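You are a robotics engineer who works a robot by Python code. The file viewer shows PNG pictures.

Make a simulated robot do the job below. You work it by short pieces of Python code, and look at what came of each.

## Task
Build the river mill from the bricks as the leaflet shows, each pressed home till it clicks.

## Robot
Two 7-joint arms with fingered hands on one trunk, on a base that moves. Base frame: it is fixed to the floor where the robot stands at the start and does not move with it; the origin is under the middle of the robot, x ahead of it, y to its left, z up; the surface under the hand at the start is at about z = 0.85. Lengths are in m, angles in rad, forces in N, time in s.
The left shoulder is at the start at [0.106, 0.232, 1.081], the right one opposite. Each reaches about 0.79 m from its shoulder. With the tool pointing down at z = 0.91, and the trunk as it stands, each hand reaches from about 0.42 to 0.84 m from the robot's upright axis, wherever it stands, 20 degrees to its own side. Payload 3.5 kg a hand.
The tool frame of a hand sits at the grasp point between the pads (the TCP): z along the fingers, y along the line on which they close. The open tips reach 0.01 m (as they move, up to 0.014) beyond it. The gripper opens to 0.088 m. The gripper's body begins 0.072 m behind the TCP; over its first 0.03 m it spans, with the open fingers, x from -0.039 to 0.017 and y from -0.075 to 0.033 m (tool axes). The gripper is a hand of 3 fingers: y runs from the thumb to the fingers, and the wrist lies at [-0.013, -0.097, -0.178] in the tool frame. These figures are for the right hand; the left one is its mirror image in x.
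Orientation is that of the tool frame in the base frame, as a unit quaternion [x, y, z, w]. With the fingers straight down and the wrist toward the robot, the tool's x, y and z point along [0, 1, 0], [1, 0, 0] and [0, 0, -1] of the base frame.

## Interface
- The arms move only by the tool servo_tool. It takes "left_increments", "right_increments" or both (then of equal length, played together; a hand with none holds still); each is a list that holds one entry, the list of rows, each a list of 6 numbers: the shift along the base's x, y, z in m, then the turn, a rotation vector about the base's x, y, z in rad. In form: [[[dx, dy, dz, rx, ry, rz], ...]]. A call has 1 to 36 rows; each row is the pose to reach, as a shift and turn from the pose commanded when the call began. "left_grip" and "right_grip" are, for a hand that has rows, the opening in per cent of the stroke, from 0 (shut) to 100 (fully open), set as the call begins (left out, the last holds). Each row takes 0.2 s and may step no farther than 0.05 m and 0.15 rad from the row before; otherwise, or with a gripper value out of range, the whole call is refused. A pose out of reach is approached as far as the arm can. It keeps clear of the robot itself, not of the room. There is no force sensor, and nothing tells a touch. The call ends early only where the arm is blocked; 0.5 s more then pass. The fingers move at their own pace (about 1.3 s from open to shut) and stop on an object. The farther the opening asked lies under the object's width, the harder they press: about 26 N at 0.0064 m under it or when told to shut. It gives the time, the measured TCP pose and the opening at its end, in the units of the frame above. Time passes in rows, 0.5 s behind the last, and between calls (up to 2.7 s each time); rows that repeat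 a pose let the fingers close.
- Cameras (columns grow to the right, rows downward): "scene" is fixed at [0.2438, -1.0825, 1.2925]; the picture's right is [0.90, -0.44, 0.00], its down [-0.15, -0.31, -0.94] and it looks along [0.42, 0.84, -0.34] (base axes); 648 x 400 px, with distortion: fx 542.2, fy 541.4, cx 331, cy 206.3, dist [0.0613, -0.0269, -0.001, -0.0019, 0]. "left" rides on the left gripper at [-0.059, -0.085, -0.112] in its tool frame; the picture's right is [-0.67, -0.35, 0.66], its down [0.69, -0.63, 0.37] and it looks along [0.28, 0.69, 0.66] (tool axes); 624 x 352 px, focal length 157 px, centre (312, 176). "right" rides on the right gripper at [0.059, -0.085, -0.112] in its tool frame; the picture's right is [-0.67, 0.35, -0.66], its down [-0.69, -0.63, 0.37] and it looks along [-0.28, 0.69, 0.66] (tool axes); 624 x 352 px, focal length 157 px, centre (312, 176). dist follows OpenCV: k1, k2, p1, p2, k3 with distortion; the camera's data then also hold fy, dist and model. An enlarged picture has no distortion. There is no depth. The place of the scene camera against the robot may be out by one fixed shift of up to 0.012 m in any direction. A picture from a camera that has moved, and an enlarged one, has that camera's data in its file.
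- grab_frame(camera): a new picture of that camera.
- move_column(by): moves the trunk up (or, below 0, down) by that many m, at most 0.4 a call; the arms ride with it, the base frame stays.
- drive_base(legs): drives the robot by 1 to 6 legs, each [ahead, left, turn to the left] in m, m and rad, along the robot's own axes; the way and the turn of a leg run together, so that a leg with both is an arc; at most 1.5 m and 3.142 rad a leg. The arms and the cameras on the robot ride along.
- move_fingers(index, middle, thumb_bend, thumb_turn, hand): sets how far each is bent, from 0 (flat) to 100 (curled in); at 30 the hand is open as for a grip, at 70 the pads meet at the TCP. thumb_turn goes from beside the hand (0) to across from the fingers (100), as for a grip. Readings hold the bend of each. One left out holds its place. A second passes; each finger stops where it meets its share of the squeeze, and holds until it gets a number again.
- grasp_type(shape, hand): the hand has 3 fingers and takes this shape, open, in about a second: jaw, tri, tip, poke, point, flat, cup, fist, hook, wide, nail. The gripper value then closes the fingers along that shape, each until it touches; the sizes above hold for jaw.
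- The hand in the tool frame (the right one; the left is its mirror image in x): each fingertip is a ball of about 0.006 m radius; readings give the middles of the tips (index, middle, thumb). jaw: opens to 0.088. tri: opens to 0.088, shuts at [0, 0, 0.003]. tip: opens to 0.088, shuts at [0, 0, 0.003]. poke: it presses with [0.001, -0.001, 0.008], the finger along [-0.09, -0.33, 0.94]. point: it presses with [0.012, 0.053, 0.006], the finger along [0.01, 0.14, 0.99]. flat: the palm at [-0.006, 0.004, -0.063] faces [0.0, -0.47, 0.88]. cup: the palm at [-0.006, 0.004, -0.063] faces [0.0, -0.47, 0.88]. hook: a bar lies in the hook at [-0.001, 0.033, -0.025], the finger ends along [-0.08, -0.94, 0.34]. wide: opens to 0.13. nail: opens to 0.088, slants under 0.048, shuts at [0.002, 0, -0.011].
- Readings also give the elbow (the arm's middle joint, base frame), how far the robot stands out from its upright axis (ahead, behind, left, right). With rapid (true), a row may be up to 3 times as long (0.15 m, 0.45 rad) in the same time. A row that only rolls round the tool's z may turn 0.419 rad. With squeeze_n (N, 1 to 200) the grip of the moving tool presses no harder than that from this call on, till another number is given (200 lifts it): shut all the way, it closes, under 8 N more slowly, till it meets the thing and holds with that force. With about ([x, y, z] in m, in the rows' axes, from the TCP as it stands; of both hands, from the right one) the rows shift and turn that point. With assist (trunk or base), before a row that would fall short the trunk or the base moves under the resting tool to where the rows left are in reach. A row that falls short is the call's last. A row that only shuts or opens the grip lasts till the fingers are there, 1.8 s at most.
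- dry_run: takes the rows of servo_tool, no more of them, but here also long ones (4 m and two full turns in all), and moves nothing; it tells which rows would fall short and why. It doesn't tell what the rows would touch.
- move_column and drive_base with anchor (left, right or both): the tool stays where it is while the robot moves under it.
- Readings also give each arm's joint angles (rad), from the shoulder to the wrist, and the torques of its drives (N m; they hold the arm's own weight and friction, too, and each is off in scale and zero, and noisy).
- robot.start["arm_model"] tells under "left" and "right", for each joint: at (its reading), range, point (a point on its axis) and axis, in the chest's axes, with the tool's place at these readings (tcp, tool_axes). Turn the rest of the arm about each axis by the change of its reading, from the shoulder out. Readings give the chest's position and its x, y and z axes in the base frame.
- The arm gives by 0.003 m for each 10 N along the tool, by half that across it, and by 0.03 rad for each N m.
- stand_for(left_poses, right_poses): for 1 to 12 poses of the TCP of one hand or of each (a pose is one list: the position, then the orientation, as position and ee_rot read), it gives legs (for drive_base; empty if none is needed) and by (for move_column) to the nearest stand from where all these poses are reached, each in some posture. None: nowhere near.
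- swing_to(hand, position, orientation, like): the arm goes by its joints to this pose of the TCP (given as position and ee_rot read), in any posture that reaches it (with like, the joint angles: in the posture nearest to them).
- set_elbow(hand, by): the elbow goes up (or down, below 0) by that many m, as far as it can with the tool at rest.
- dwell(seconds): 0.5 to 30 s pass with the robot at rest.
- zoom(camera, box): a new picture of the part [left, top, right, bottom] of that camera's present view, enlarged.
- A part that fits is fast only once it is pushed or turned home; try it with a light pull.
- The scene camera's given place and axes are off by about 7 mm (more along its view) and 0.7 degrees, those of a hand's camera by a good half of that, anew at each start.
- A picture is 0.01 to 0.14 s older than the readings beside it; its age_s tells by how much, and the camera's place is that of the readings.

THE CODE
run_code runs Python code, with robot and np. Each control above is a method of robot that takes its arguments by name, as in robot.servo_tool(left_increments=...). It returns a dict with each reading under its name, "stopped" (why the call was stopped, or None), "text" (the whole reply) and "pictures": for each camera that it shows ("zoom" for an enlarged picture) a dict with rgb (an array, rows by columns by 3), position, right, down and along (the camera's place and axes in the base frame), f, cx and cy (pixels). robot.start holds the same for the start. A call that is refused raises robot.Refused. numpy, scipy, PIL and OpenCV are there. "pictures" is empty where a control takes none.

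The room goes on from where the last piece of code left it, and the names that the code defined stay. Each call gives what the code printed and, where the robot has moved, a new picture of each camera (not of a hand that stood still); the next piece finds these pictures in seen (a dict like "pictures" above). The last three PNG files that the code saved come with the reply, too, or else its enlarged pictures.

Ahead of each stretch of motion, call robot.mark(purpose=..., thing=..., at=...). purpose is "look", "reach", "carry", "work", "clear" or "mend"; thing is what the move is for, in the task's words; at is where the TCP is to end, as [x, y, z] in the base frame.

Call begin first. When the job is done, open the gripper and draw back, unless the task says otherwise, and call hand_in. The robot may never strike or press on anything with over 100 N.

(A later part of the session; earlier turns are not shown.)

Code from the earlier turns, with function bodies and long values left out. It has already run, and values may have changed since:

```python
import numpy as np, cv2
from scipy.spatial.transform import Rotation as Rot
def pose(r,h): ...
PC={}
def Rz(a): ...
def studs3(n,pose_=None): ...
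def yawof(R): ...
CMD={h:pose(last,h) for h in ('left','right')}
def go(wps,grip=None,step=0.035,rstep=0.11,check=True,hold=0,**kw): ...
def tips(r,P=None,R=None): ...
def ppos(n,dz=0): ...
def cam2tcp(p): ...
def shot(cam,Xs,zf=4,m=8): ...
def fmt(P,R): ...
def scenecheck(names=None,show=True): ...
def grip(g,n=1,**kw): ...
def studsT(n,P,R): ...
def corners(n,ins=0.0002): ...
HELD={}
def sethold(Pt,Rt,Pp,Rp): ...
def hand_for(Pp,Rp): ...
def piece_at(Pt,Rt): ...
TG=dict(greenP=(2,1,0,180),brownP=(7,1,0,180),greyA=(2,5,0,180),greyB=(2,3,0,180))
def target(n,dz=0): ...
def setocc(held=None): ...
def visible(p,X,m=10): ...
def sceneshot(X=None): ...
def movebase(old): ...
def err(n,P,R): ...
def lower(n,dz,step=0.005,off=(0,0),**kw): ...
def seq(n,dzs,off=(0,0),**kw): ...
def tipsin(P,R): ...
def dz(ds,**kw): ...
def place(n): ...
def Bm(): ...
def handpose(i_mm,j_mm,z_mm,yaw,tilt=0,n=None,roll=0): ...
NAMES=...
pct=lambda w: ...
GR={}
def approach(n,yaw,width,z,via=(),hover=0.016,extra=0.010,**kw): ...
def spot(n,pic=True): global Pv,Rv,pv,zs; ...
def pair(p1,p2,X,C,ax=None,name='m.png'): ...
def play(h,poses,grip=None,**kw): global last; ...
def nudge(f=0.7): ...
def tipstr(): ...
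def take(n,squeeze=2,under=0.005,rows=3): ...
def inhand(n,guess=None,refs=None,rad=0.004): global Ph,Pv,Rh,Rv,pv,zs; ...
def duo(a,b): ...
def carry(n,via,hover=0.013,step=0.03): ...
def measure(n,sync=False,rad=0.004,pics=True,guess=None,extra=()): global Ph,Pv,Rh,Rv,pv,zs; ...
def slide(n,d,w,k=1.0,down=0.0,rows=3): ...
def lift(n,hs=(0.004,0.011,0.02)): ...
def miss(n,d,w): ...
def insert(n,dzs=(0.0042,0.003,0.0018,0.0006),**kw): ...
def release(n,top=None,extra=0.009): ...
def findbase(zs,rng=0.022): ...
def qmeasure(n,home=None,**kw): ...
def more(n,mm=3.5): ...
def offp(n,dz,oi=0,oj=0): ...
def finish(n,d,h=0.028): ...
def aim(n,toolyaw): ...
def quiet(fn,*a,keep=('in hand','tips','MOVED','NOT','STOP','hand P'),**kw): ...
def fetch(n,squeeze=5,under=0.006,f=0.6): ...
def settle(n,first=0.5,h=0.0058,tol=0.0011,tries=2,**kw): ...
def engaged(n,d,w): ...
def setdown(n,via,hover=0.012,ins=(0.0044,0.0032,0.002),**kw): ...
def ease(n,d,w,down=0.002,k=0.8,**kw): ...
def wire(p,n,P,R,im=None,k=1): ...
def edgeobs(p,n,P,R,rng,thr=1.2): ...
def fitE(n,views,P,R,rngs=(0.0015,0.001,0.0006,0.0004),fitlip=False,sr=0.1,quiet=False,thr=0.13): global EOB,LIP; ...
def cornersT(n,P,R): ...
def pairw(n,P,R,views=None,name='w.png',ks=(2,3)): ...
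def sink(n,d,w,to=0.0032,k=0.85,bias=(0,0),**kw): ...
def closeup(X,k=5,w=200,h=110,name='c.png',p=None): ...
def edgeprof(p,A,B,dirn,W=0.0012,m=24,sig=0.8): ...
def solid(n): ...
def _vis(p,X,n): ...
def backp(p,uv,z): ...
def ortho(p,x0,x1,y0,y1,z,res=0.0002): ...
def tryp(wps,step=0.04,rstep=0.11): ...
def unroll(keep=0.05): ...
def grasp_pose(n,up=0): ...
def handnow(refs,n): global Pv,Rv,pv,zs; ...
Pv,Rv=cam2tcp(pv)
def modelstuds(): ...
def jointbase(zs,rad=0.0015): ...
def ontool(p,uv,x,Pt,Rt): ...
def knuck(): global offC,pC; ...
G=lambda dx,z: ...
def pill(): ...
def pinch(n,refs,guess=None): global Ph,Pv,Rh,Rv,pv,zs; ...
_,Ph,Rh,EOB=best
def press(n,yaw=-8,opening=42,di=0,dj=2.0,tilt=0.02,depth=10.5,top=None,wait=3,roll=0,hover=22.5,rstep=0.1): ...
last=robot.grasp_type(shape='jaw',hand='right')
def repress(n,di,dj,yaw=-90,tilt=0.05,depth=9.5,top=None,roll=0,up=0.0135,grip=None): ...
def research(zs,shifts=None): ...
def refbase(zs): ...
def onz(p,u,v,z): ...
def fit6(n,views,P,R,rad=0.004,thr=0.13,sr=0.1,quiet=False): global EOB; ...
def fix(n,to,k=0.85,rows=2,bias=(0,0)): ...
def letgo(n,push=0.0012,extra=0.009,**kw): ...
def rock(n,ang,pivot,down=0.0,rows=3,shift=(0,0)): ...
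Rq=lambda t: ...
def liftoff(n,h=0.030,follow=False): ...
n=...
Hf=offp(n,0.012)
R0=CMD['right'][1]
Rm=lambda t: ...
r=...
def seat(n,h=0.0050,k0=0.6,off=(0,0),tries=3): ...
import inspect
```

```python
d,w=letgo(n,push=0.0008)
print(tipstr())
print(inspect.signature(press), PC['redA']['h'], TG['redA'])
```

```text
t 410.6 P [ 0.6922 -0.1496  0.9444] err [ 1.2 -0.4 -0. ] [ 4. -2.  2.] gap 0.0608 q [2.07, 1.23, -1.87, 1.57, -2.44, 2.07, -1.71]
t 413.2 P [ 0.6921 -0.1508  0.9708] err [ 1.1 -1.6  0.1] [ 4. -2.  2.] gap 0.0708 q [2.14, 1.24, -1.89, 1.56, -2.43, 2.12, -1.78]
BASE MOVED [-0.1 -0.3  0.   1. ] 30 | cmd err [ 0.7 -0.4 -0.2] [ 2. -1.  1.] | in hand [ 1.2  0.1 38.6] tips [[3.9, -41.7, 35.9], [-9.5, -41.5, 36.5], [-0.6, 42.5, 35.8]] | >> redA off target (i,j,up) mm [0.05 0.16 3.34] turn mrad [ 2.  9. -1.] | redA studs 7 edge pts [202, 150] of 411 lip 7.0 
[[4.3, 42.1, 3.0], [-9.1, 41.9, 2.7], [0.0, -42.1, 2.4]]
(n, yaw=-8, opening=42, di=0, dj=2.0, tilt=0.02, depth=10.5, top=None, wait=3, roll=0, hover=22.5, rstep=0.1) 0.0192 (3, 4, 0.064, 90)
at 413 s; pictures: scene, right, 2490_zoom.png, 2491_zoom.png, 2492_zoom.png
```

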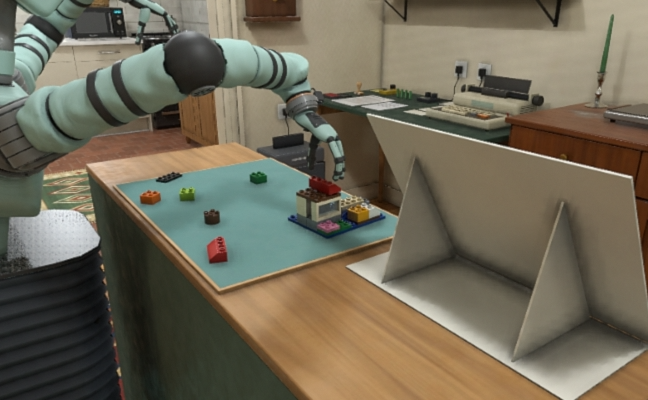

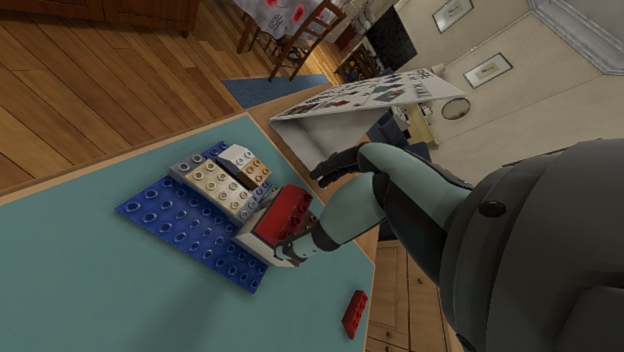

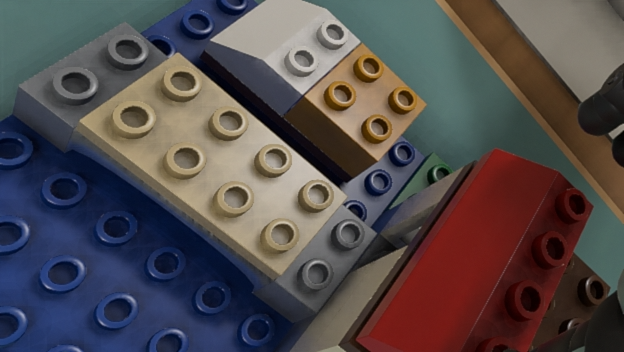

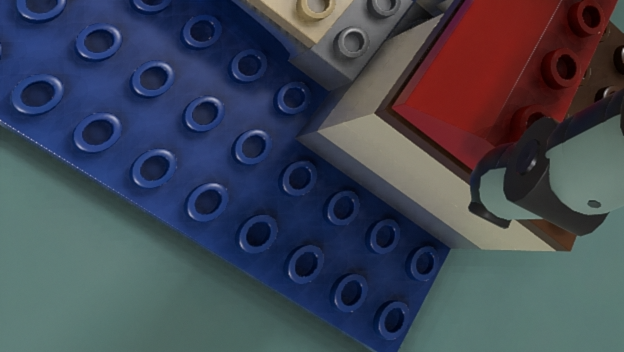

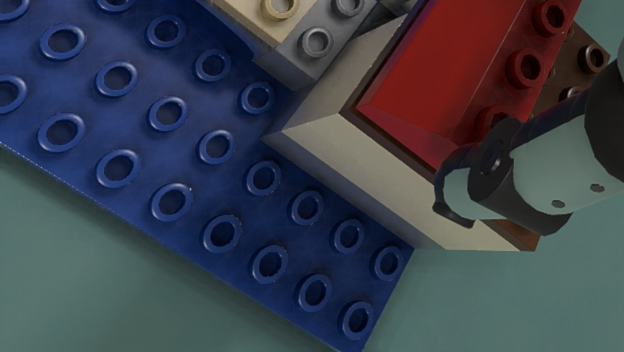

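```python
nudge(0.7); d,w=press(n,yaw=-95.6,opening=42,di=-7,dj=0,tilt=0.0,depth=10,roll=-0.1,wait=4)
```

```text
t 415.9 P [ 0.6848 -0.152   0.9618] err [-0.6 -0.2 12.1] [ -7. -12.   4.] gap 0.0367 q [2.12, 1.18, -1.93, 1.46, -2.4, 2.18, -1.8]
torque q1 -0.69
cmd err [-0.2  1.7 11.9] [ -9. -14.   0.] | in hand [ 9.8  0.6 30.5] tips [[-4.9, -21.3, 28.0], [-18.3, -20.9, 29.8], [-4.8, 25.8, 28.2]] | >> redA off target (i,j,up) mm [0.15 0.16 1.89] turn mrad [ 43. -54.   0.] | redA studs 4 edge pts [204, 112] of 410 lip 7.0 
tips [[-4.9, -21.3, 28.0], [-18.3, -20.9, 29.8], [-4.8, 25.8, 28.2]]
at 416 s; pictures: scene, right, m.png
```

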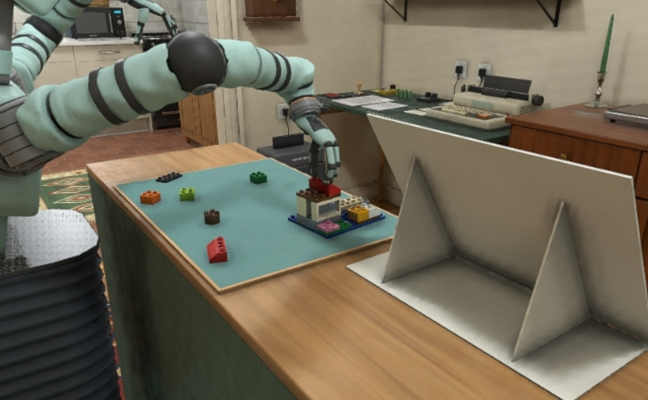

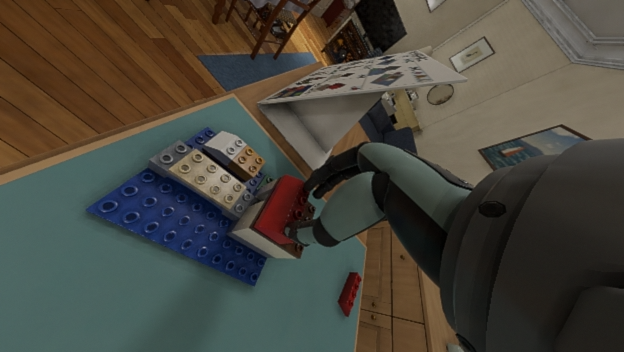

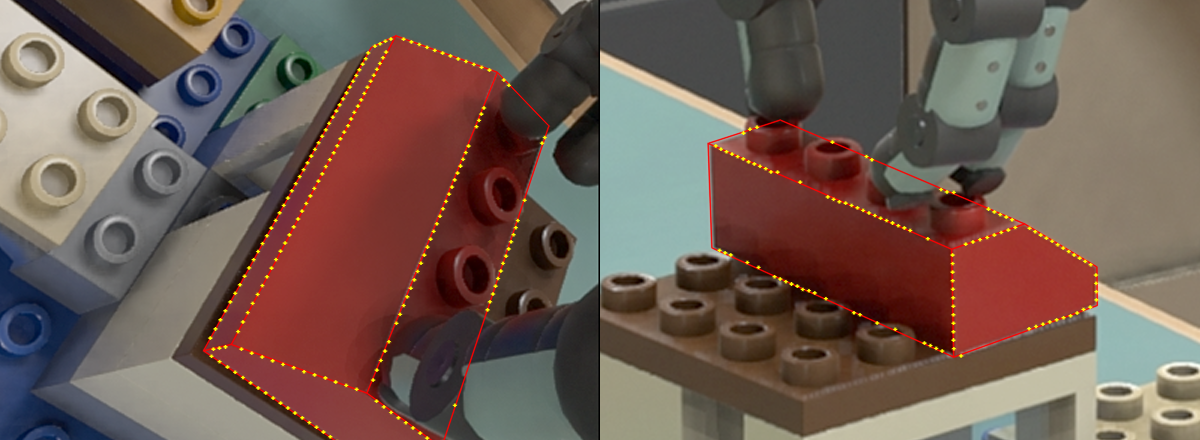

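```python
T=tips(last,Pv,Rv); d,w=rock(n,[-0.06,0,0],T[0],down=0.0)
```

```text
t 417.0 P [ 0.6849 -0.1475  0.9611] err [-0.4  4.1 12.7] [ -4. -17.   7.] gap 0.0363 q [2.14, 1.15, -1.96, 1.48, -2.43, 2.2, -1.77]
torque q1 -0.99
cmd err [-0.6  3.9 12.2] [ -6. -16.   4.] | in hand [ 9.4  1.3 30.7] tips [[-4.6, -20.8, 27.9], [-18.0, -18.5, 31.0], [-3.0, 27.5, 27.4]] | >> redA off target (i,j,up) mm [-0.03  0.01  0.84] turn mrad [ 20. -29.   1.] | redA studs 3 edge pts [162, 111] of 406 lip 7.0 
[[-4.6, -20.8, 27.9], [-18.0, -18.5, 31.0], [-3.0, 27.5, 27.4]]
at 417 s; pictures: scene, right, m.png
```

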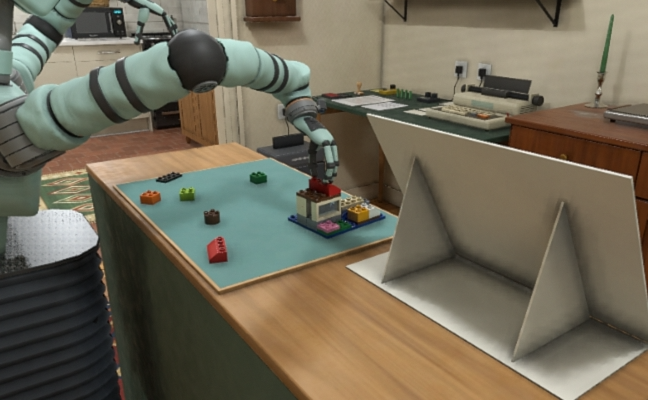

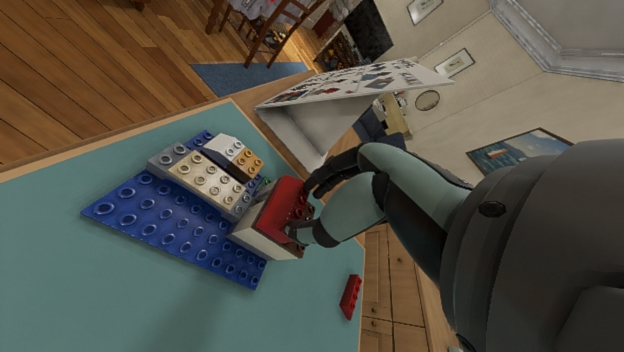

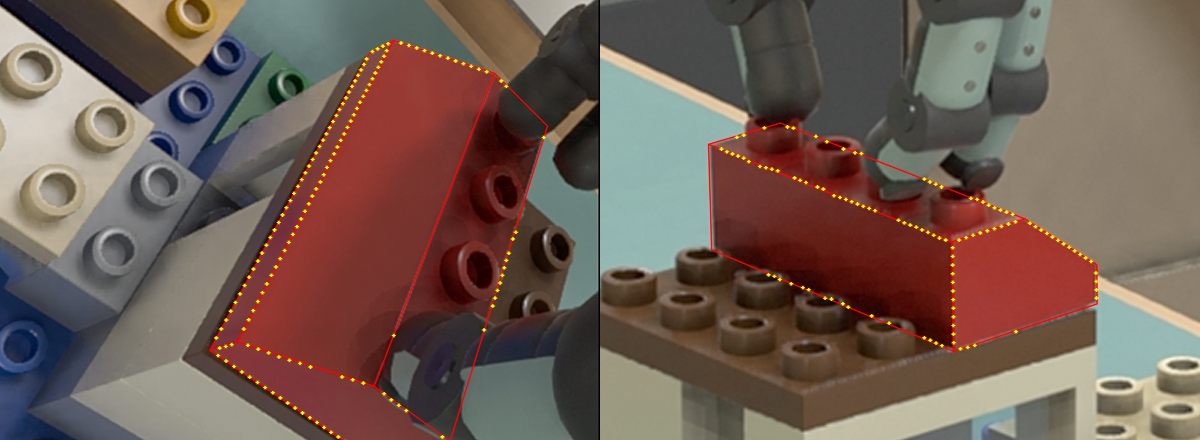

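```python
T=tips(last,Pv,Rv); d,w=rock(n,[-0.015,0,0],T[0],down=0.0025,shift=(0,0.001),rows=2)
```

```text
t 417.9 P [ 0.6851 -0.1472  0.9584] err [ 0.   3.4 12.9] [  3. -18.   6.] gap 0.0376 q [2.13, 1.15, -1.96, 1.49, -2.44, 2.2, -1.76]
torque q1 -2.71
cmd err [ 0.1  4.4 13.5] [  1. -19.   3.] | in hand [ 8.5  2.5 30.4] tips [[-2.7, -20.1, 29.4], [-17.1, -17.1, 30.6], [-2.1, 28.9, 26.7]] | >> redA off target (i,j,up) mm [-0.06 -0.01 -0.21] turn mrad [2. 3. 2.] | redA studs 3 edge pts [155, 126] of 406 lip 7.0 
[[-2.7, -20.1, 29.4], [-17.1, -17.1, 30.6], [-2.1, 28.9, 26.7]]
at 418 s; pictures: scene, m.png
```

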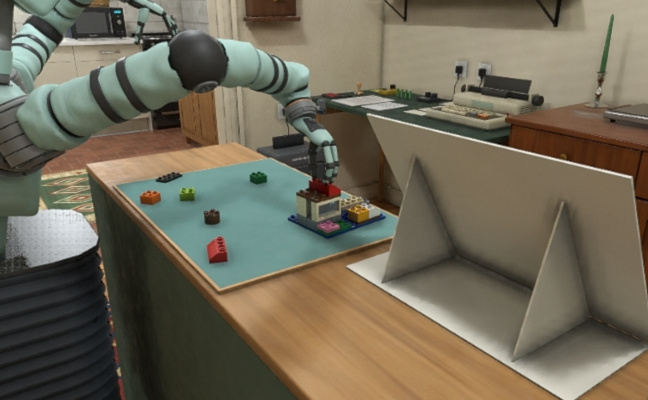

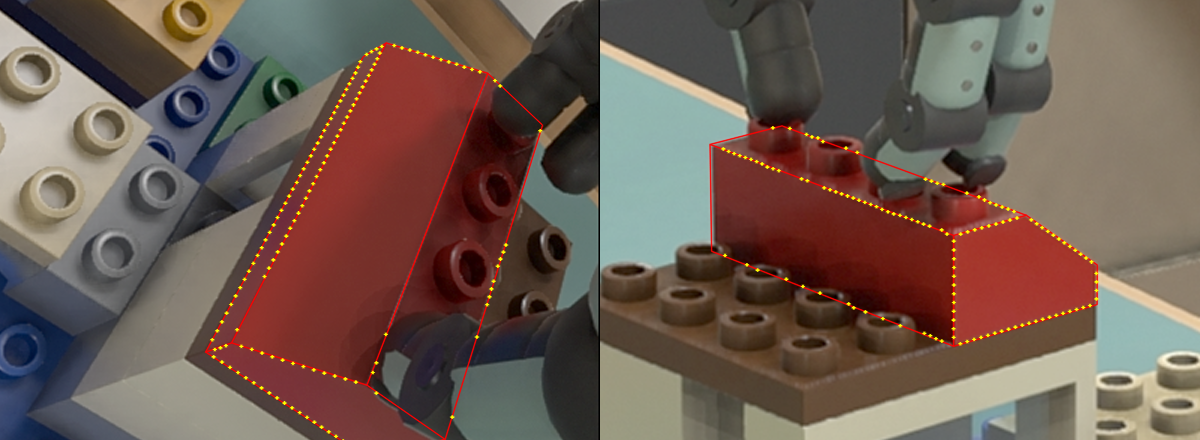

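```python
def liftoff(n,h=0.030,follow=False,comp=0.0):
    robot.mark(purpose='clear',thing=NAMES[n],at=(CMD['right'][0]+[0,0,h]).tolist())
    t=np.array(last['right_fingertips']); f=t[:2,1].mean(); sep=f-t[2,1]-0.0123
    P0,R0=CMD['right']; e=Pv-P0; L=max(e[2],0.004); s=comp*np.r_[e[:2],0]
    play('right',[(P0+[0,0,z]+s*min(1,z/L),R0) for z in (0.4*L,0.75*L,1.05*L,L+0.004,L+0.011,max(h,L+0.02))],max(2,pct(sep)) if follow else None)
    d,w=qmeasure(n,home=0); b=-0.003*TG[n][2]; ok=-0.00025<d[2]-b<0.00012 and np.abs(w[:2]).max()<0.009
    if ok: place(n); print(n,'HOME')
    else: print('NOT HOME')
    return ok
liftoff(n,h=0.036,comp=0.8)
```

```text
t 419.5 P [ 0.6831 -0.1475  0.9804] err [-2.  -0.4 -1.1] [ 2. -2.  3.] gap 0.0368 q [2.21, 1.15, -1.99, 1.48, -2.43, 2.25, -1.82]
cmd err [-1.4  0.2 -0.2] [ 0. -4.  1.] | in hand [12.5  0.3 52.2] tips [[-4.4, -20.5, 51.6], [-18.8, -17.5, 53.0], [-6.0, 30.9, 48.1]] | >> redA off target (i,j,up) mm [-0.05  0.05 -0.22] turn mrad [1. 4. 2.] | redA studs 8 edge pts [190, 133] of 431 lip 7.0 
redA HOME
at 420 s; pictures: scene, right, m.png
```

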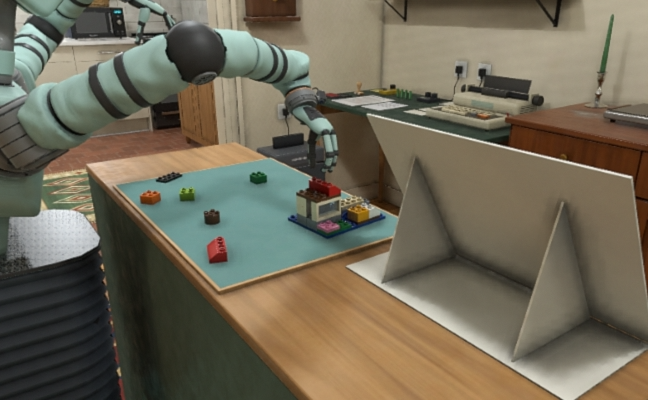

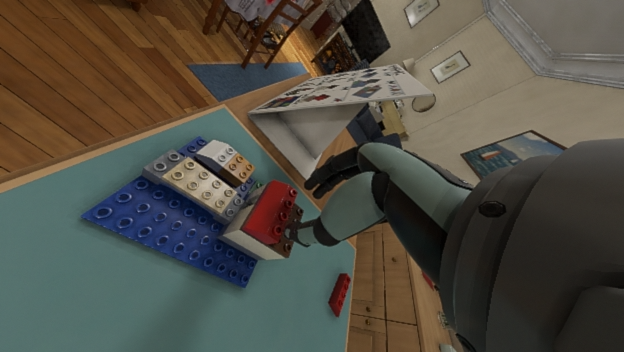

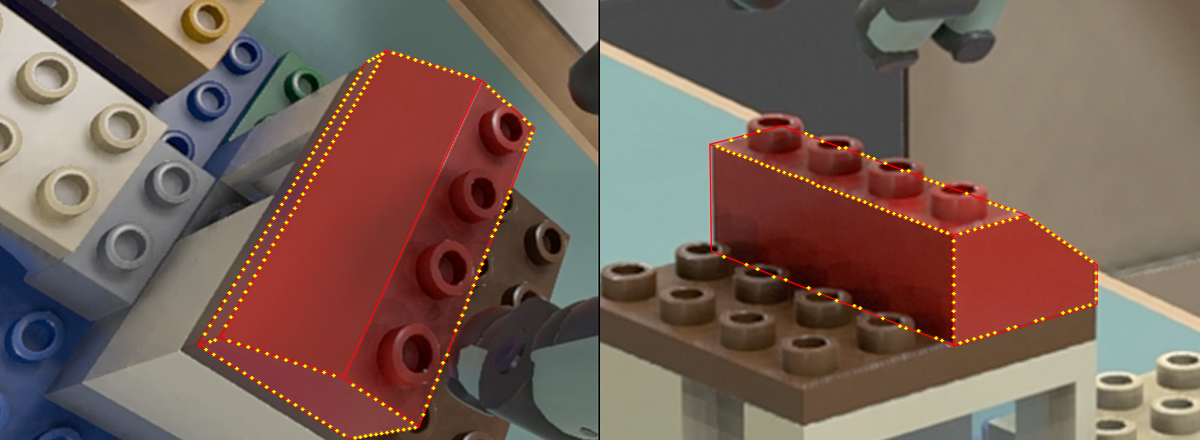

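```python
print(GR['redA'], TG['redB'])
scenecheck(show=False)
for k in ['redB','blackP','orange','round','green','lime']:
    print(k,PC[k]['kind'],PC[k]['nx'],PC[k]['ny'],PC[k]['h'],PC[k]['pose'][:3].round(4),round(np.degrees(PC[k]['pose'][3]),1),TG[k])
print(np.degrees(PC['base']['pose'][3]))
```

```text
{'yaw': -14, 'width': 0.064, 'z': 0.0135, 'extra': 0.011, 'dx': -0.0005, 'dy': 0.0004} (1, 4, 0.064, -90)
{'base': (3, [-0.0, -0.2]), 'greenP': (4, [-0.1, -0.2]), 'brownP': '?', 'blackP': (8, [-0.0, 0.0]), 'tanP': (7, [-0.0, -0.0]), 'pink': (4, [-0.0, -0.3]), 'brown44': (8, [-0.1, 0.0]), 'creamA': '?', 'creamB': '?', 'greyA': '?', 'greyB': '?', 'orange': (4, [0.1, 0.2]), 'lime': (4, [0.0, -0.0]), 'green': (4, [0.0, -0.2]), 'yellow': (4, [-0.1, -0.2]), 'round': (4, [-0.1, -0.2]), 'window': '?', 'arch': '?', 'redA': (4, [0.1, 0.2]), 'redB': (4, [0.0, -0.0]), 'white': (2, [-0.0, 0.0])}
redB slope 4 2 0.0192 [ 0.4549 -0.1974  0.8581] -100.8 (1, 4, 0.064, -90)
blackP box 4 2 0.0064 [0.4649 0.293  0.8581] -141.4 (2, 4, 0.0832, 90)
orange box 2 2 0.0192 [0.3953 0.139  0.8581] -134.5 (2, 5, 0.0896, 0)
round round 2 2 0.0192 [ 0.4875 -0.0405  0.8581] -158.4 (8, 7, 0, 0)
green box 2 2 0.0192 [0.6601 0.1702 0.8581] -166.8 (8, 7, 0.0192, 0)
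lime box 2 2 0.0192 [0.4743 0.1237 0.8581] -107.9 (8, 7, 0.0384, 0)
14.48040267141368
at 420 s; pictures: 2552_zoom.png, 2553_zoom.png, 2554_zoom.png
```

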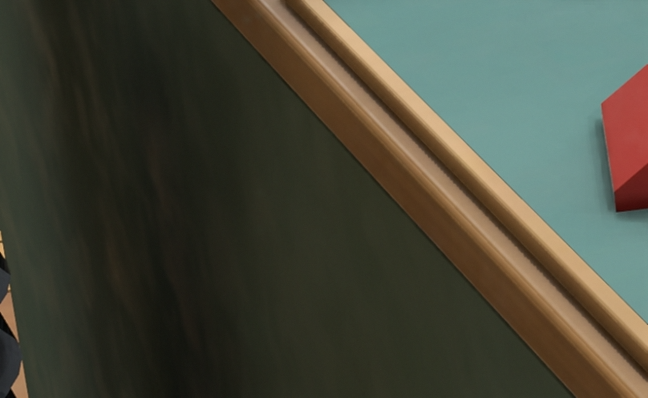

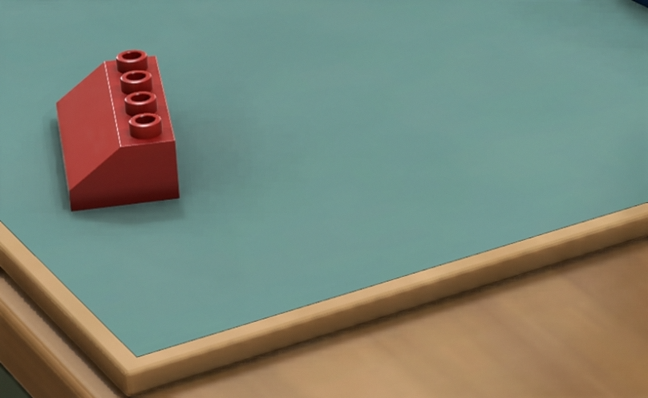

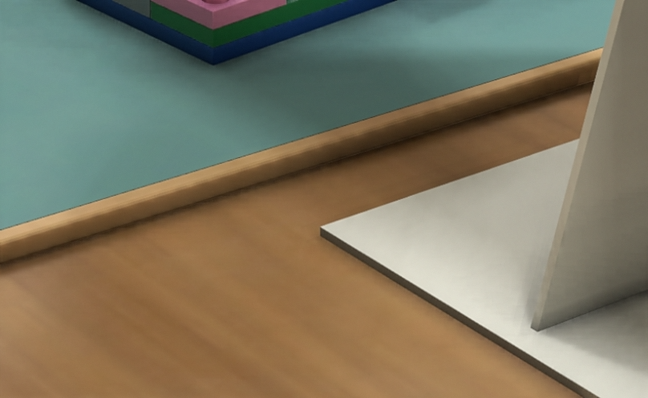

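```python
n='redB'
GR[n]=dict(yaw=-101,width=0.064,z=0.0135,extra=0.011,dx=0.0038,dy=0.0004)
P0,R0=CMD['right']; print(P0)
via=[(np.array([0.60,-0.165,0.985]),-88)]
print(tryp(via+[grasp_pose(n,0.038),grasp_pose(n,0.016),grasp_pose(n,0)]))
```

```text
[ 0.68512736 -0.14710444  0.98148235]
every row is in reach
at 420 s; pictures: scene
```

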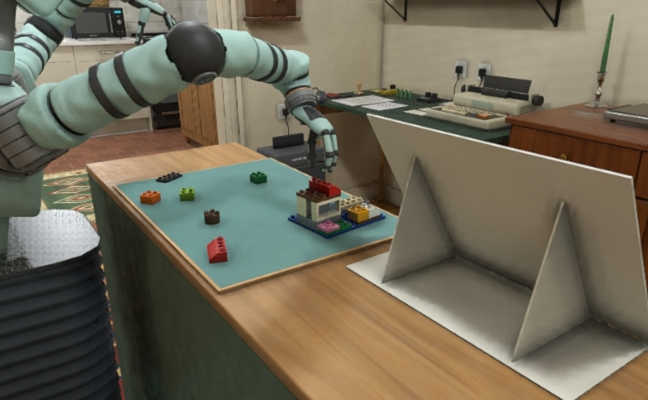

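```python
r=approach(n,-101,0.064,0.0135,via=via,hover=0.018,extra=0.011,dx=0.0038,dy=0.0004)
```

```text
t 422.5 P [ 0.4569 -0.1987  0.8876] err [-1.6 -0.2 -2. ] [ 4. -2.  0.] gap 0.0741 q [2.1, 1.73, -2.01, 2.42, -2.48, 2.31, -1.05]
at 423 s; pictures: scene, right
```

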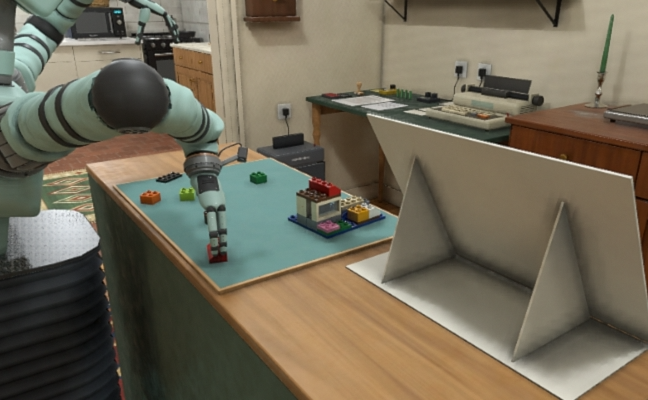

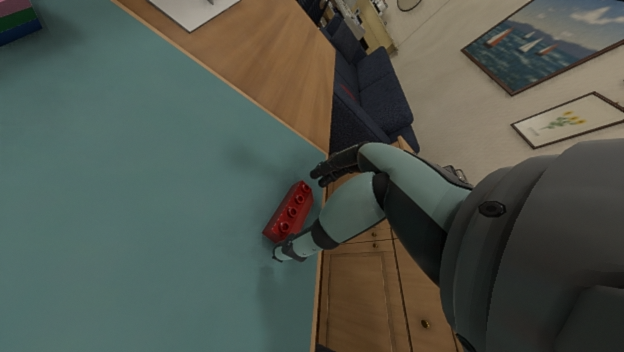

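```python
handnow([n],n)
print(fmt(Pv,Rv), fmt(*pose(last,'right')))
pairw(n,ppos(n),Rz(PC[n]['pose'][3]),ks=(2,3))
```

```text
cmd err [-0.6  0.4 -1.2] tips vs piece [[8.2, 42.5, -26.2], [-5.9, 42.6, -26.3], [3.7, -44.0, -27.4]]
P [ 457.9 -198.1  888.4] yaw -100.88 tilt mrad [ 5.8 -2.4] P [ 456.9 -198.7  887.6] yaw -100.78 tilt mrad [ 3.8 -2.4]
at 423 s; pictures: w.png
```

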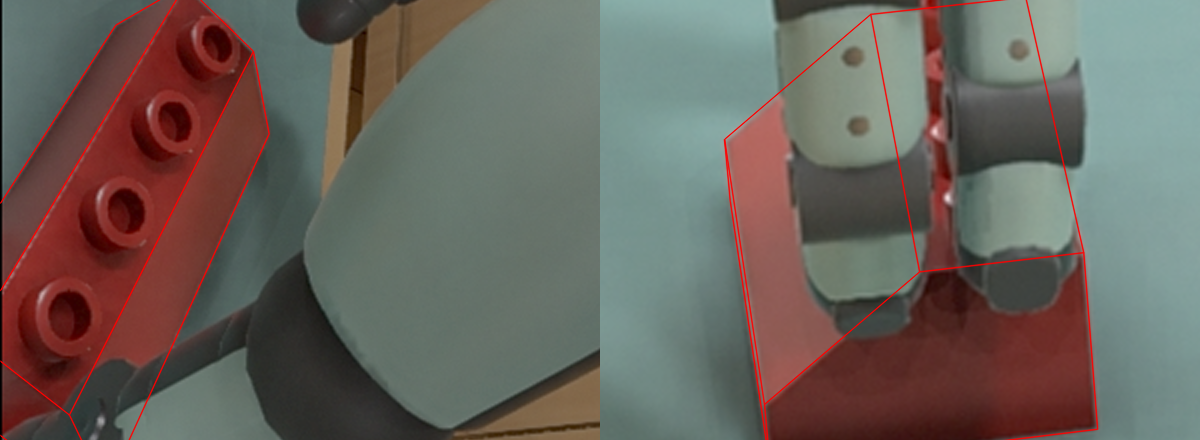

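```python
nudge(0.6); r=take(n,squeeze=5,under=0.006)
handnow([n],n)
sethold(Pv,Rv,ppos(n),Rz(PC[n]['pose'][3])); print(HELD['p'])
print(np.degrees(yawof(hand_for(*target(n))[1])-PC['base']['pose'][3]))
pairw(n,ppos(n),Rz(PC[n]['pose'][3]),ks=(2,3))
```

```text
t 423.5 P [ 0.4587 -0.2011  0.8725] err [ 0.2 -2.6  0.9] [-0.  0.  2.] gap 0.0741 q [2.04, 1.7, -2.01, 2.42, -2.48, 2.25, -0.99]
t 424.9 P [ 0.4587 -0.2011  0.8726] err [ 0.2 -2.6  1. ] [-0.  0.  2.] gap 0.059 q [2.04, 1.7, -2.01, 2.42, -2.48, 2.25, -0.99]
tips [[4.5, 35.8, 3.1], [-8.6, 35.5, 3.1], [-0.1, -36.5, 2.0]]

cmd err [0.6 1.1 0.2] tips vs piece [[8.7, 35.1, -10.7], [-4.4, 34.8, -10.7], [4.1, -37.2, -11.7]]
[-0.00420865  0.00074325  0.01374824]
-89.92612175379944
at 425 s; pictures: scene, right, w.png
```

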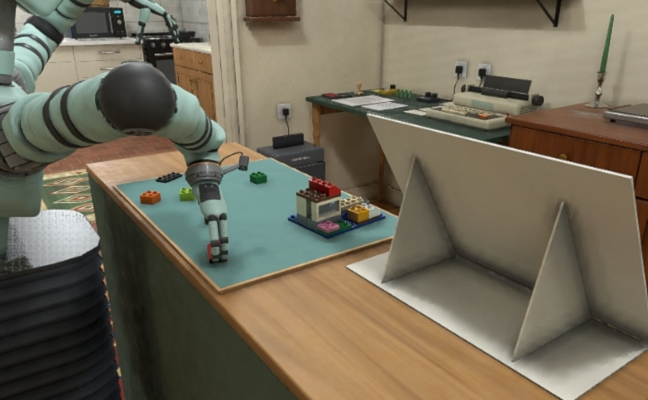

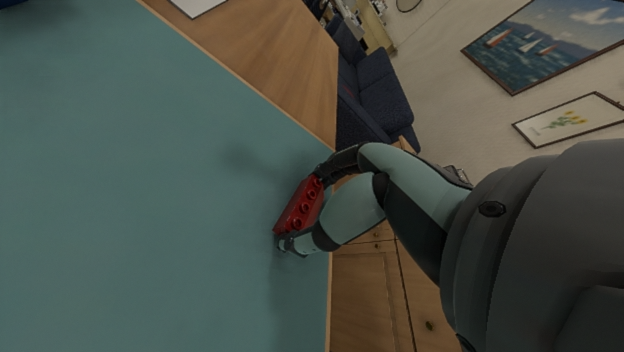

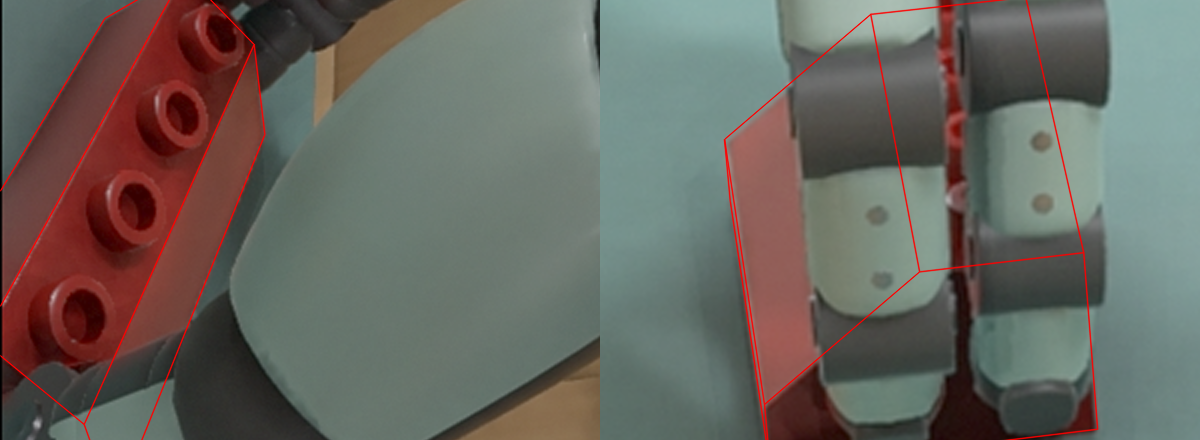

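```python
o=lift(n); print(o); print(HELD['p']*1000, Rot.from_matrix(HELD['R']).as_euler('xyz',degrees=True))
```

```text
t 425.9 P [ 0.4599 -0.2013  0.8921] err [ 1.4 -2.8  0.5] [-0.  0.  2.] gap 0.059 q [2.1, 1.72, -2.0, 2.41, -2.49, 2.33, -1.08]
Traceback (most recent call last):
  File "code86", line 16, in inhand
    v=shot('right',np.vstack([studs3(k) for k in refs]+[studsT(n,Pg,Rg)]),3.5); pv,o=fitcam(v,refs); Pv,Rv=cam2tcp(pv)
                                                                                     ~~~~~~^^^^^^^^
  File "code35", line 18, in fitcam
    d=least_squares(f,d,loss='soft_l1',f_scale=2,x_scale=0.001).x
      ~~~~~~~~~~~~~^^^^^^^^^^^^^^^^^^^^^^^^^^^^^^^^^^^^^^^^^^^^
  File "code35", line 17, in <lambda>
    f=lambda d:np.r_[(proj(withpose(v,d),X[keep])-uv[keep]).ravel()/0.3,(d-he)[:3]/sp,(d-he)[3:]/sr]
                      ~~~~^^^^^^^^^^^^^^^^^^^^^^^
  File "code2", line 16, in proj
    X=np.atleast_2d(X)-np.array(p['position'])
      ~~~~~~~~~~~~~~~~^~~~~~~~~~~~~~~~~~~~~~~~
ValueError: operands could not be broadcast together with shapes (1,0) (3,)
at 426 s; pictures: scene, right, 2574_zoom.png, 2576_zoom.png
```

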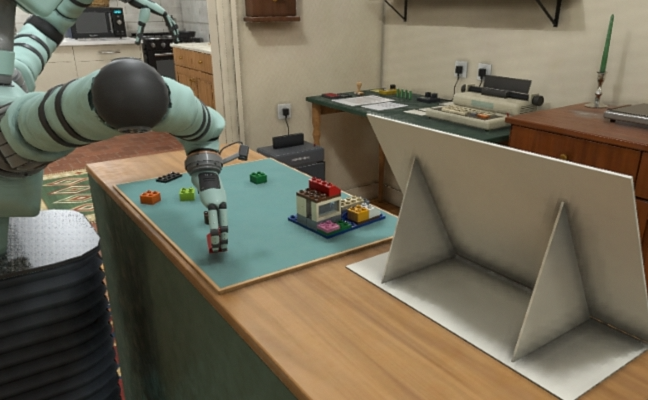

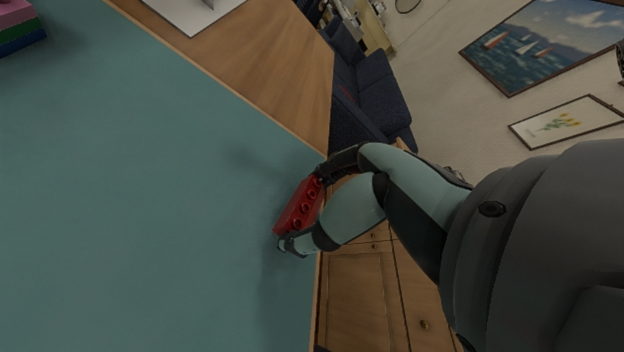

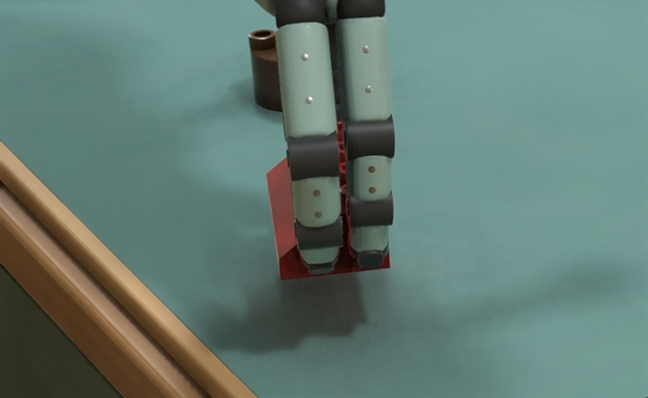

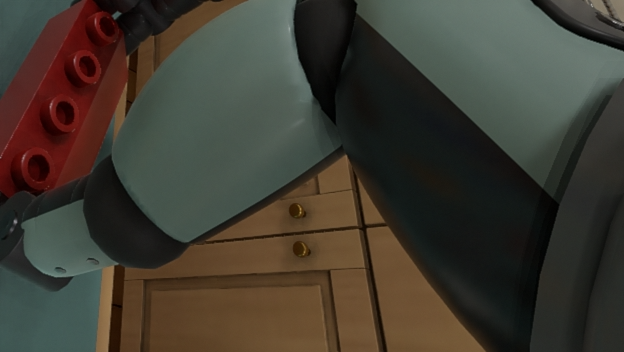

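```python
sethold(Pv,Rv,ppos(n),Rz(PC[n]['pose'][3]))   # from the picture at the grasp
Pt,Rt=pose(last,'right'); Pg,Rg=piece_at(Pt,Rt)
v=shot('right',cornersT(n,Pg,Rg),3.5)
Pc,Rc=cam2tcp(v); print(fmt(Pc,Rc))
Pg,Rg=piece_at(Pc,Rc)
pv=v; zs=sceneshot(Pg+[0,0,0.008])
pairw(n,Pg,Rg,ks=(2,3))
print(HELD['p']*1000)
```

```text
P [ 463.1 -196.8  894. ] yaw -100.51 tilt mrad [1.2 0.6]
[-4.20864834  0.74325224 13.74824284]
at 426 s; pictures: w.png
```

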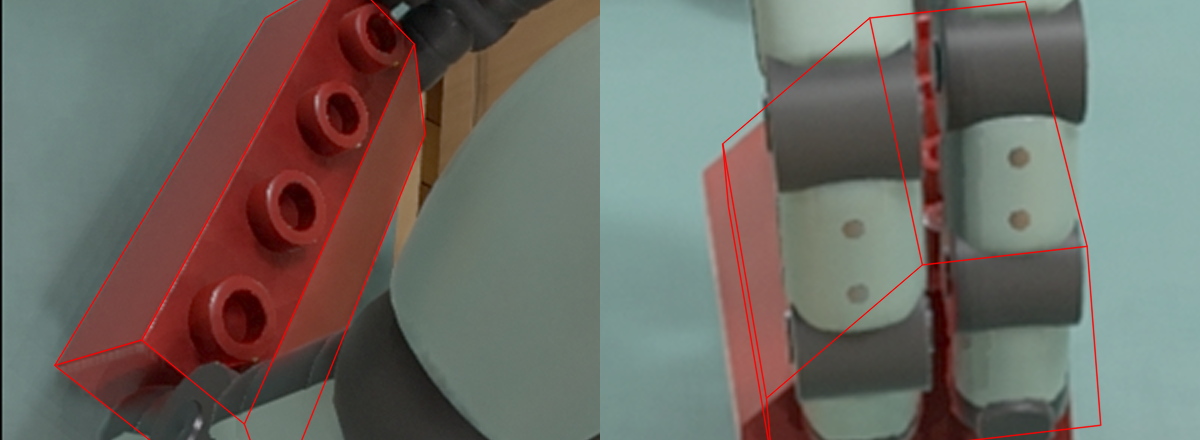

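```python
robot.mark(purpose='carry',thing=NAMES[n],at=hand_for(*target(n))[0].tolist())
r=go([(np.array([0.53,-0.185,0.95]),-92),offp(n,0.026,-0.04),offp(n,0.020,-0.014),offp(n,0.012,-0.006)],step=0.03)
d,w=qmeasure(n)
```

```text
t 428.4 P [ 0.6608 -0.159   0.9562] err [ 1.6 -1.2  1.9] [-5. -7.  5.] gap 0.059 q [2.14, 1.34, -1.89, 1.74, -2.45, 2.1, -1.67]
cmd err [ 1.1 -0.8  2.6] [-4. -6.  5.] | in hand [-4.1  0.4 13.5] tips [[8.8, -35.3, 10.7], [-4.3, -35.1, 10.6], [3.7, 37.0, 11.3]] | >> redB off target (i,j,up) mm [-4.94 -0.84 14.82] turn mrad [-0. -4.  3.] | redB studs 7 edge pts [198, 159] of 412 lip 7.0
at 428 s; pictures: scene, right, m.png
```

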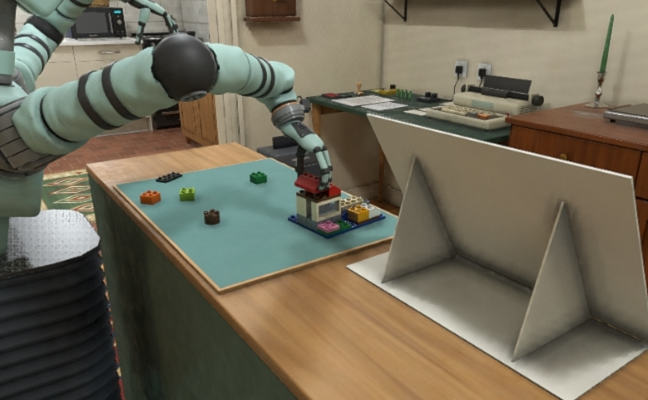

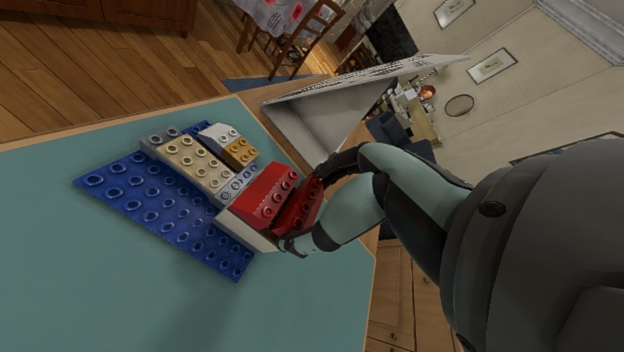

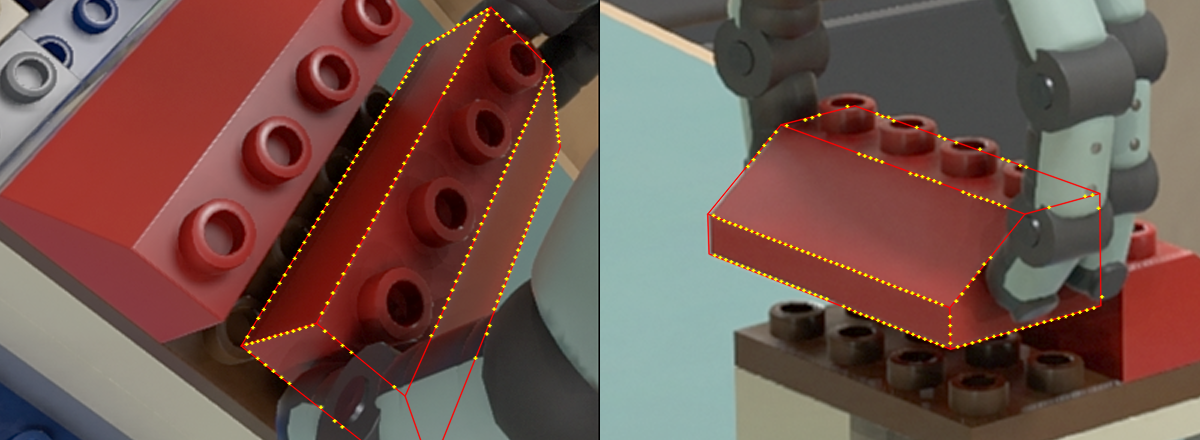

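```python
d,w=seat(n,h=0.0050,k0=0.6,off=(-0.0004,0))
```

```text
t 429.5 P [ 0.6651 -0.1578  0.9461] err [ 0.5 -1.2 -1. ] [ 0. -5.  2.] gap 0.0586 q [2.11, 1.32, -1.88, 1.72, -2.45, 2.08, -1.65]
cmd err [ 1.3 -0.2 -0.4] [ 1. -4.  2.] | in hand [-4.4  0.4 13.3] tips [[9.0, -35.2, 10.4], [-4.1, -35.0, 10.4], [4.0, 37.0, 11.1]] | >> redB off target (i,j,up) mm [ 0.55 -0.59  4.86] turn mrad [-1. -7.  2.] | redB studs 7 edge pts [127, 166] of 339 lip 7.0 
t 431.0 P [ 0.6642 -0.157   0.9459] err [ 0.1 -0.7  0.3] [ 0. -5.  6.] gap 0.058 q [2.1, 1.33, -1.88, 1.73, -2.45, 2.08, -1.64]
cmd err [ 0.2 -0.6 -0.5] [ 1. -4.  8.] | in hand [-3.2  0.  13.1] tips [[8.0, -35.6, 10.2], [-5.1, -35.4, 10.2], [3.3, 36.9, 10.4]] | >> redB off target (i,j,up) mm [0.16 0.19 3.51] turn mrad [  3. -14.  -2.] | redB studs 7 edge pts [146, 162] of 365 lip 7.0 
ENGAGED
at 431 s; pictures: scene, right, m.png
```

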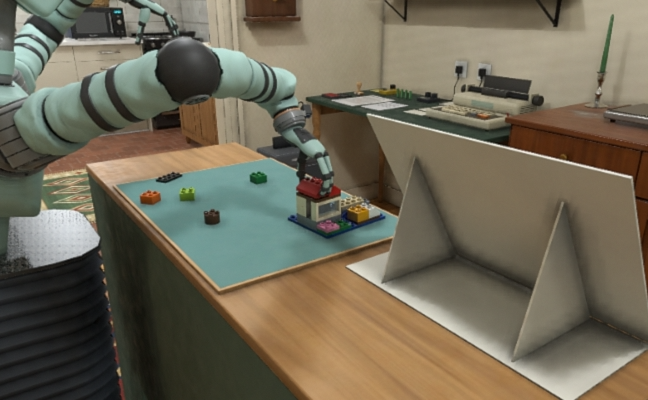

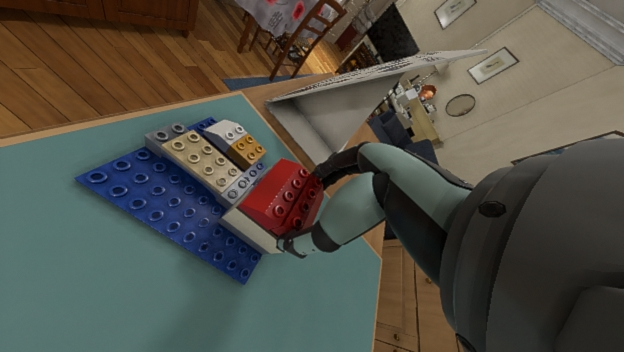

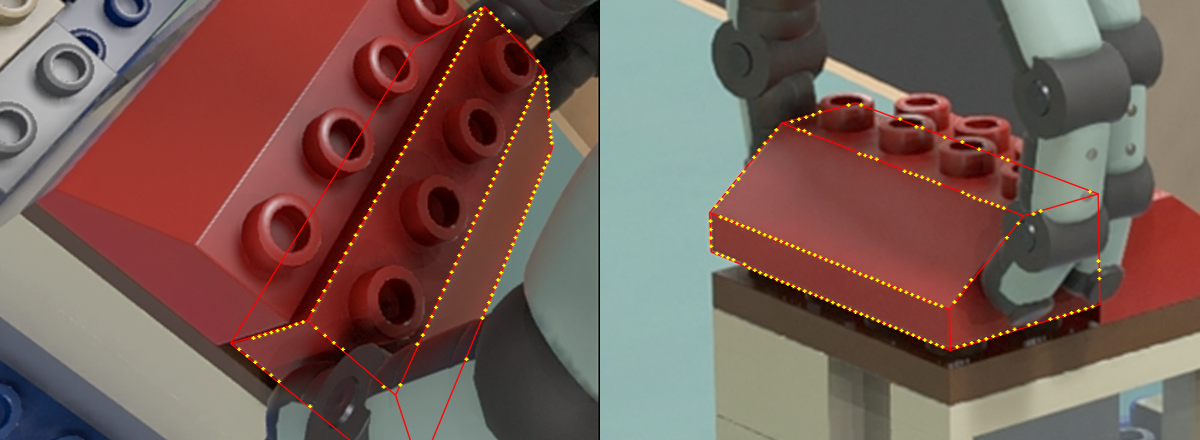

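```python
d,w=letgo(n,push=0.0008)
if engaged(n,d,w):
    nudge(0.7); d,w=press(n,yaw=-95.6,opening=42,di=2.5,dj=-0.5,tilt=0.05,depth=12,roll=0.0,wait=4)
```

```text
t 431.6 P [ 0.6632 -0.1576  0.9446] err [-0.9 -1.3 -0.2] [ 0. -5.  6.] gap 0.0574 q [2.1, 1.33, -1.88, 1.74, -2.45, 2.08, -1.64]
t 434.1 P [ 0.6637 -0.1566  0.9697] err [-0.4 -0.3 -1. ] [ 0. -5.  4.] gap 0.0688 q [2.17, 1.33, -1.9, 1.72, -2.45, 2.13, -1.71]
cmd err [-0.2 -0.2 -0.6] [ 1. -4.  7.] | in hand [-3.1  0.5 38.2] tips [[8.4, -41.3, 34.9], [-5.5, -40.9, 35.7], [3.4, 44.1, 35.6]] | >> redB off target (i,j,up) mm [0.16 0.08 3.35] turn mrad [  1. -19.   1.] | redB studs 7 edge pts [176, 174] of 416 lip 7.0 
t 436.7 P [ 0.6626 -0.1599  0.9582] err [-1.1 -2.  10.5] [  5. -10.  -9.] gap 0.0364 q [2.14, 1.28, -1.92, 1.68, -2.47, 2.18, -1.63]
torque q1 1.72
cmd err [-0.7 -1.8 10.8] [  3. -11.  -8.] | in hand [-1.7 -3.5 28.3] tips [[3.5, -26.6, 26.5], [-10.4, -25.0, 27.3], [4.4, 18.0, 26.8]] | >> redB off target (i,j,up) mm [0.13 0.14 1.57] turn mrad [-39.  21.   3.] | redB studs 4 edge pts [171, 150] of 377 lip 7.0 
tips [[3.5, -26.6, 26.5], [-10.4, -25.0, 27.3], [4.4, 18.0, 26.8]]
at 437 s; pictures: scene, right, m.png
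```

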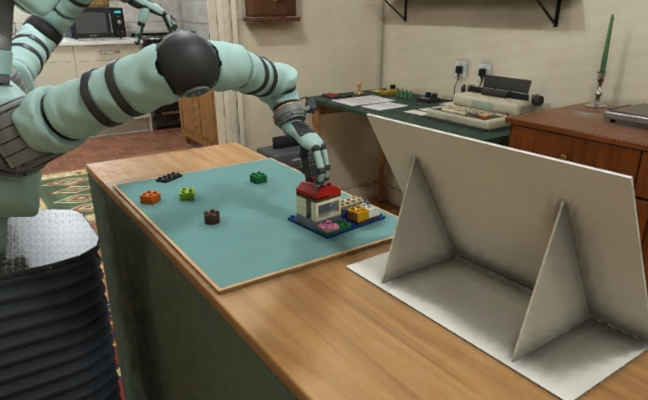

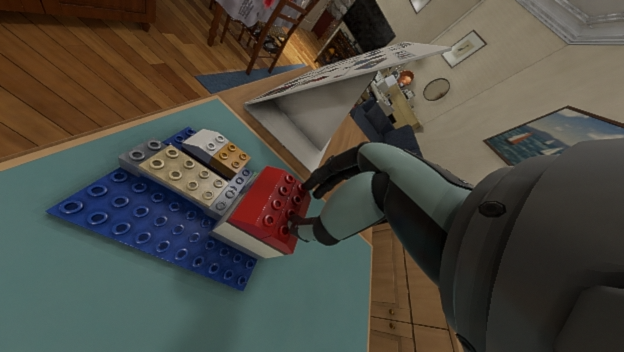

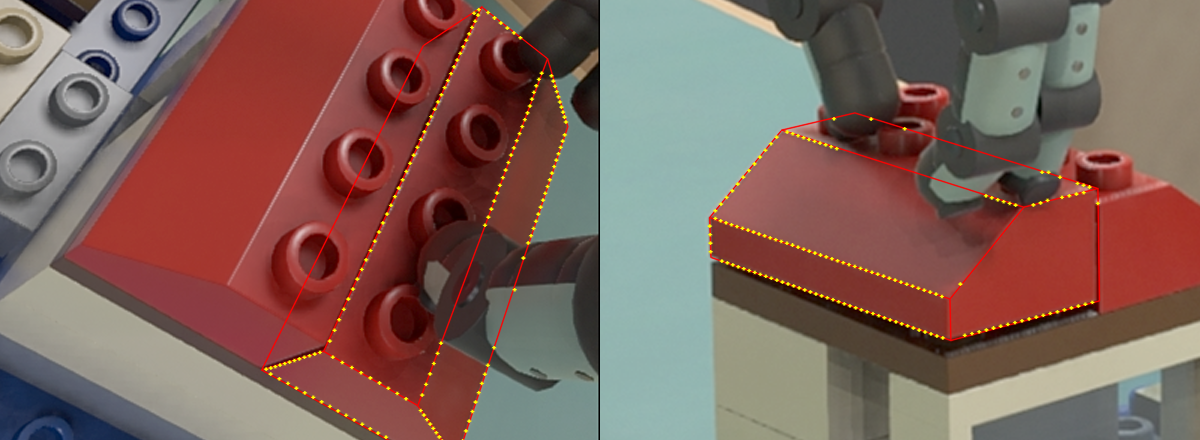

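```python
T=tips(last,Pv,Rv); d,w=rock(n,[0.065,0,0],T[2],down=0.0015,shift=(0,-0.001))
```

```text
t 437.8 P [ 0.6634 -0.16    0.9566] err [-0.6 -1.1 11.7] [-13. -10.  -9.] gap 0.0348 q [2.12, 1.3, -1.9, 1.66, -2.43, 2.15, -1.64]
torque q1 0.25
BASE MOVED [-0.2  0.3  0.  -2.5] 24 | cmd err [-0.8  0.2 11.9] [-12. -11.  -9.] | in hand [-2.  -1.6 28. ] tips [[3.8, -28.1, 24.5], [-9.5, -23.0, 25.2], [4.7, 15.7, 26.7]] | >> redB off target (i,j,up) mm [0.15 0.17 0.28] turn mrad [ 0. 15.  4.] | redB studs 4 edge pts [168, 153] of 380 lip 7.0 
[[3.8, -28.1, 24.5], [-9.5, -23.0, 25.2], [4.7, 15.7, 26.7]]
at 438 s; pictures: scene, m.png
```

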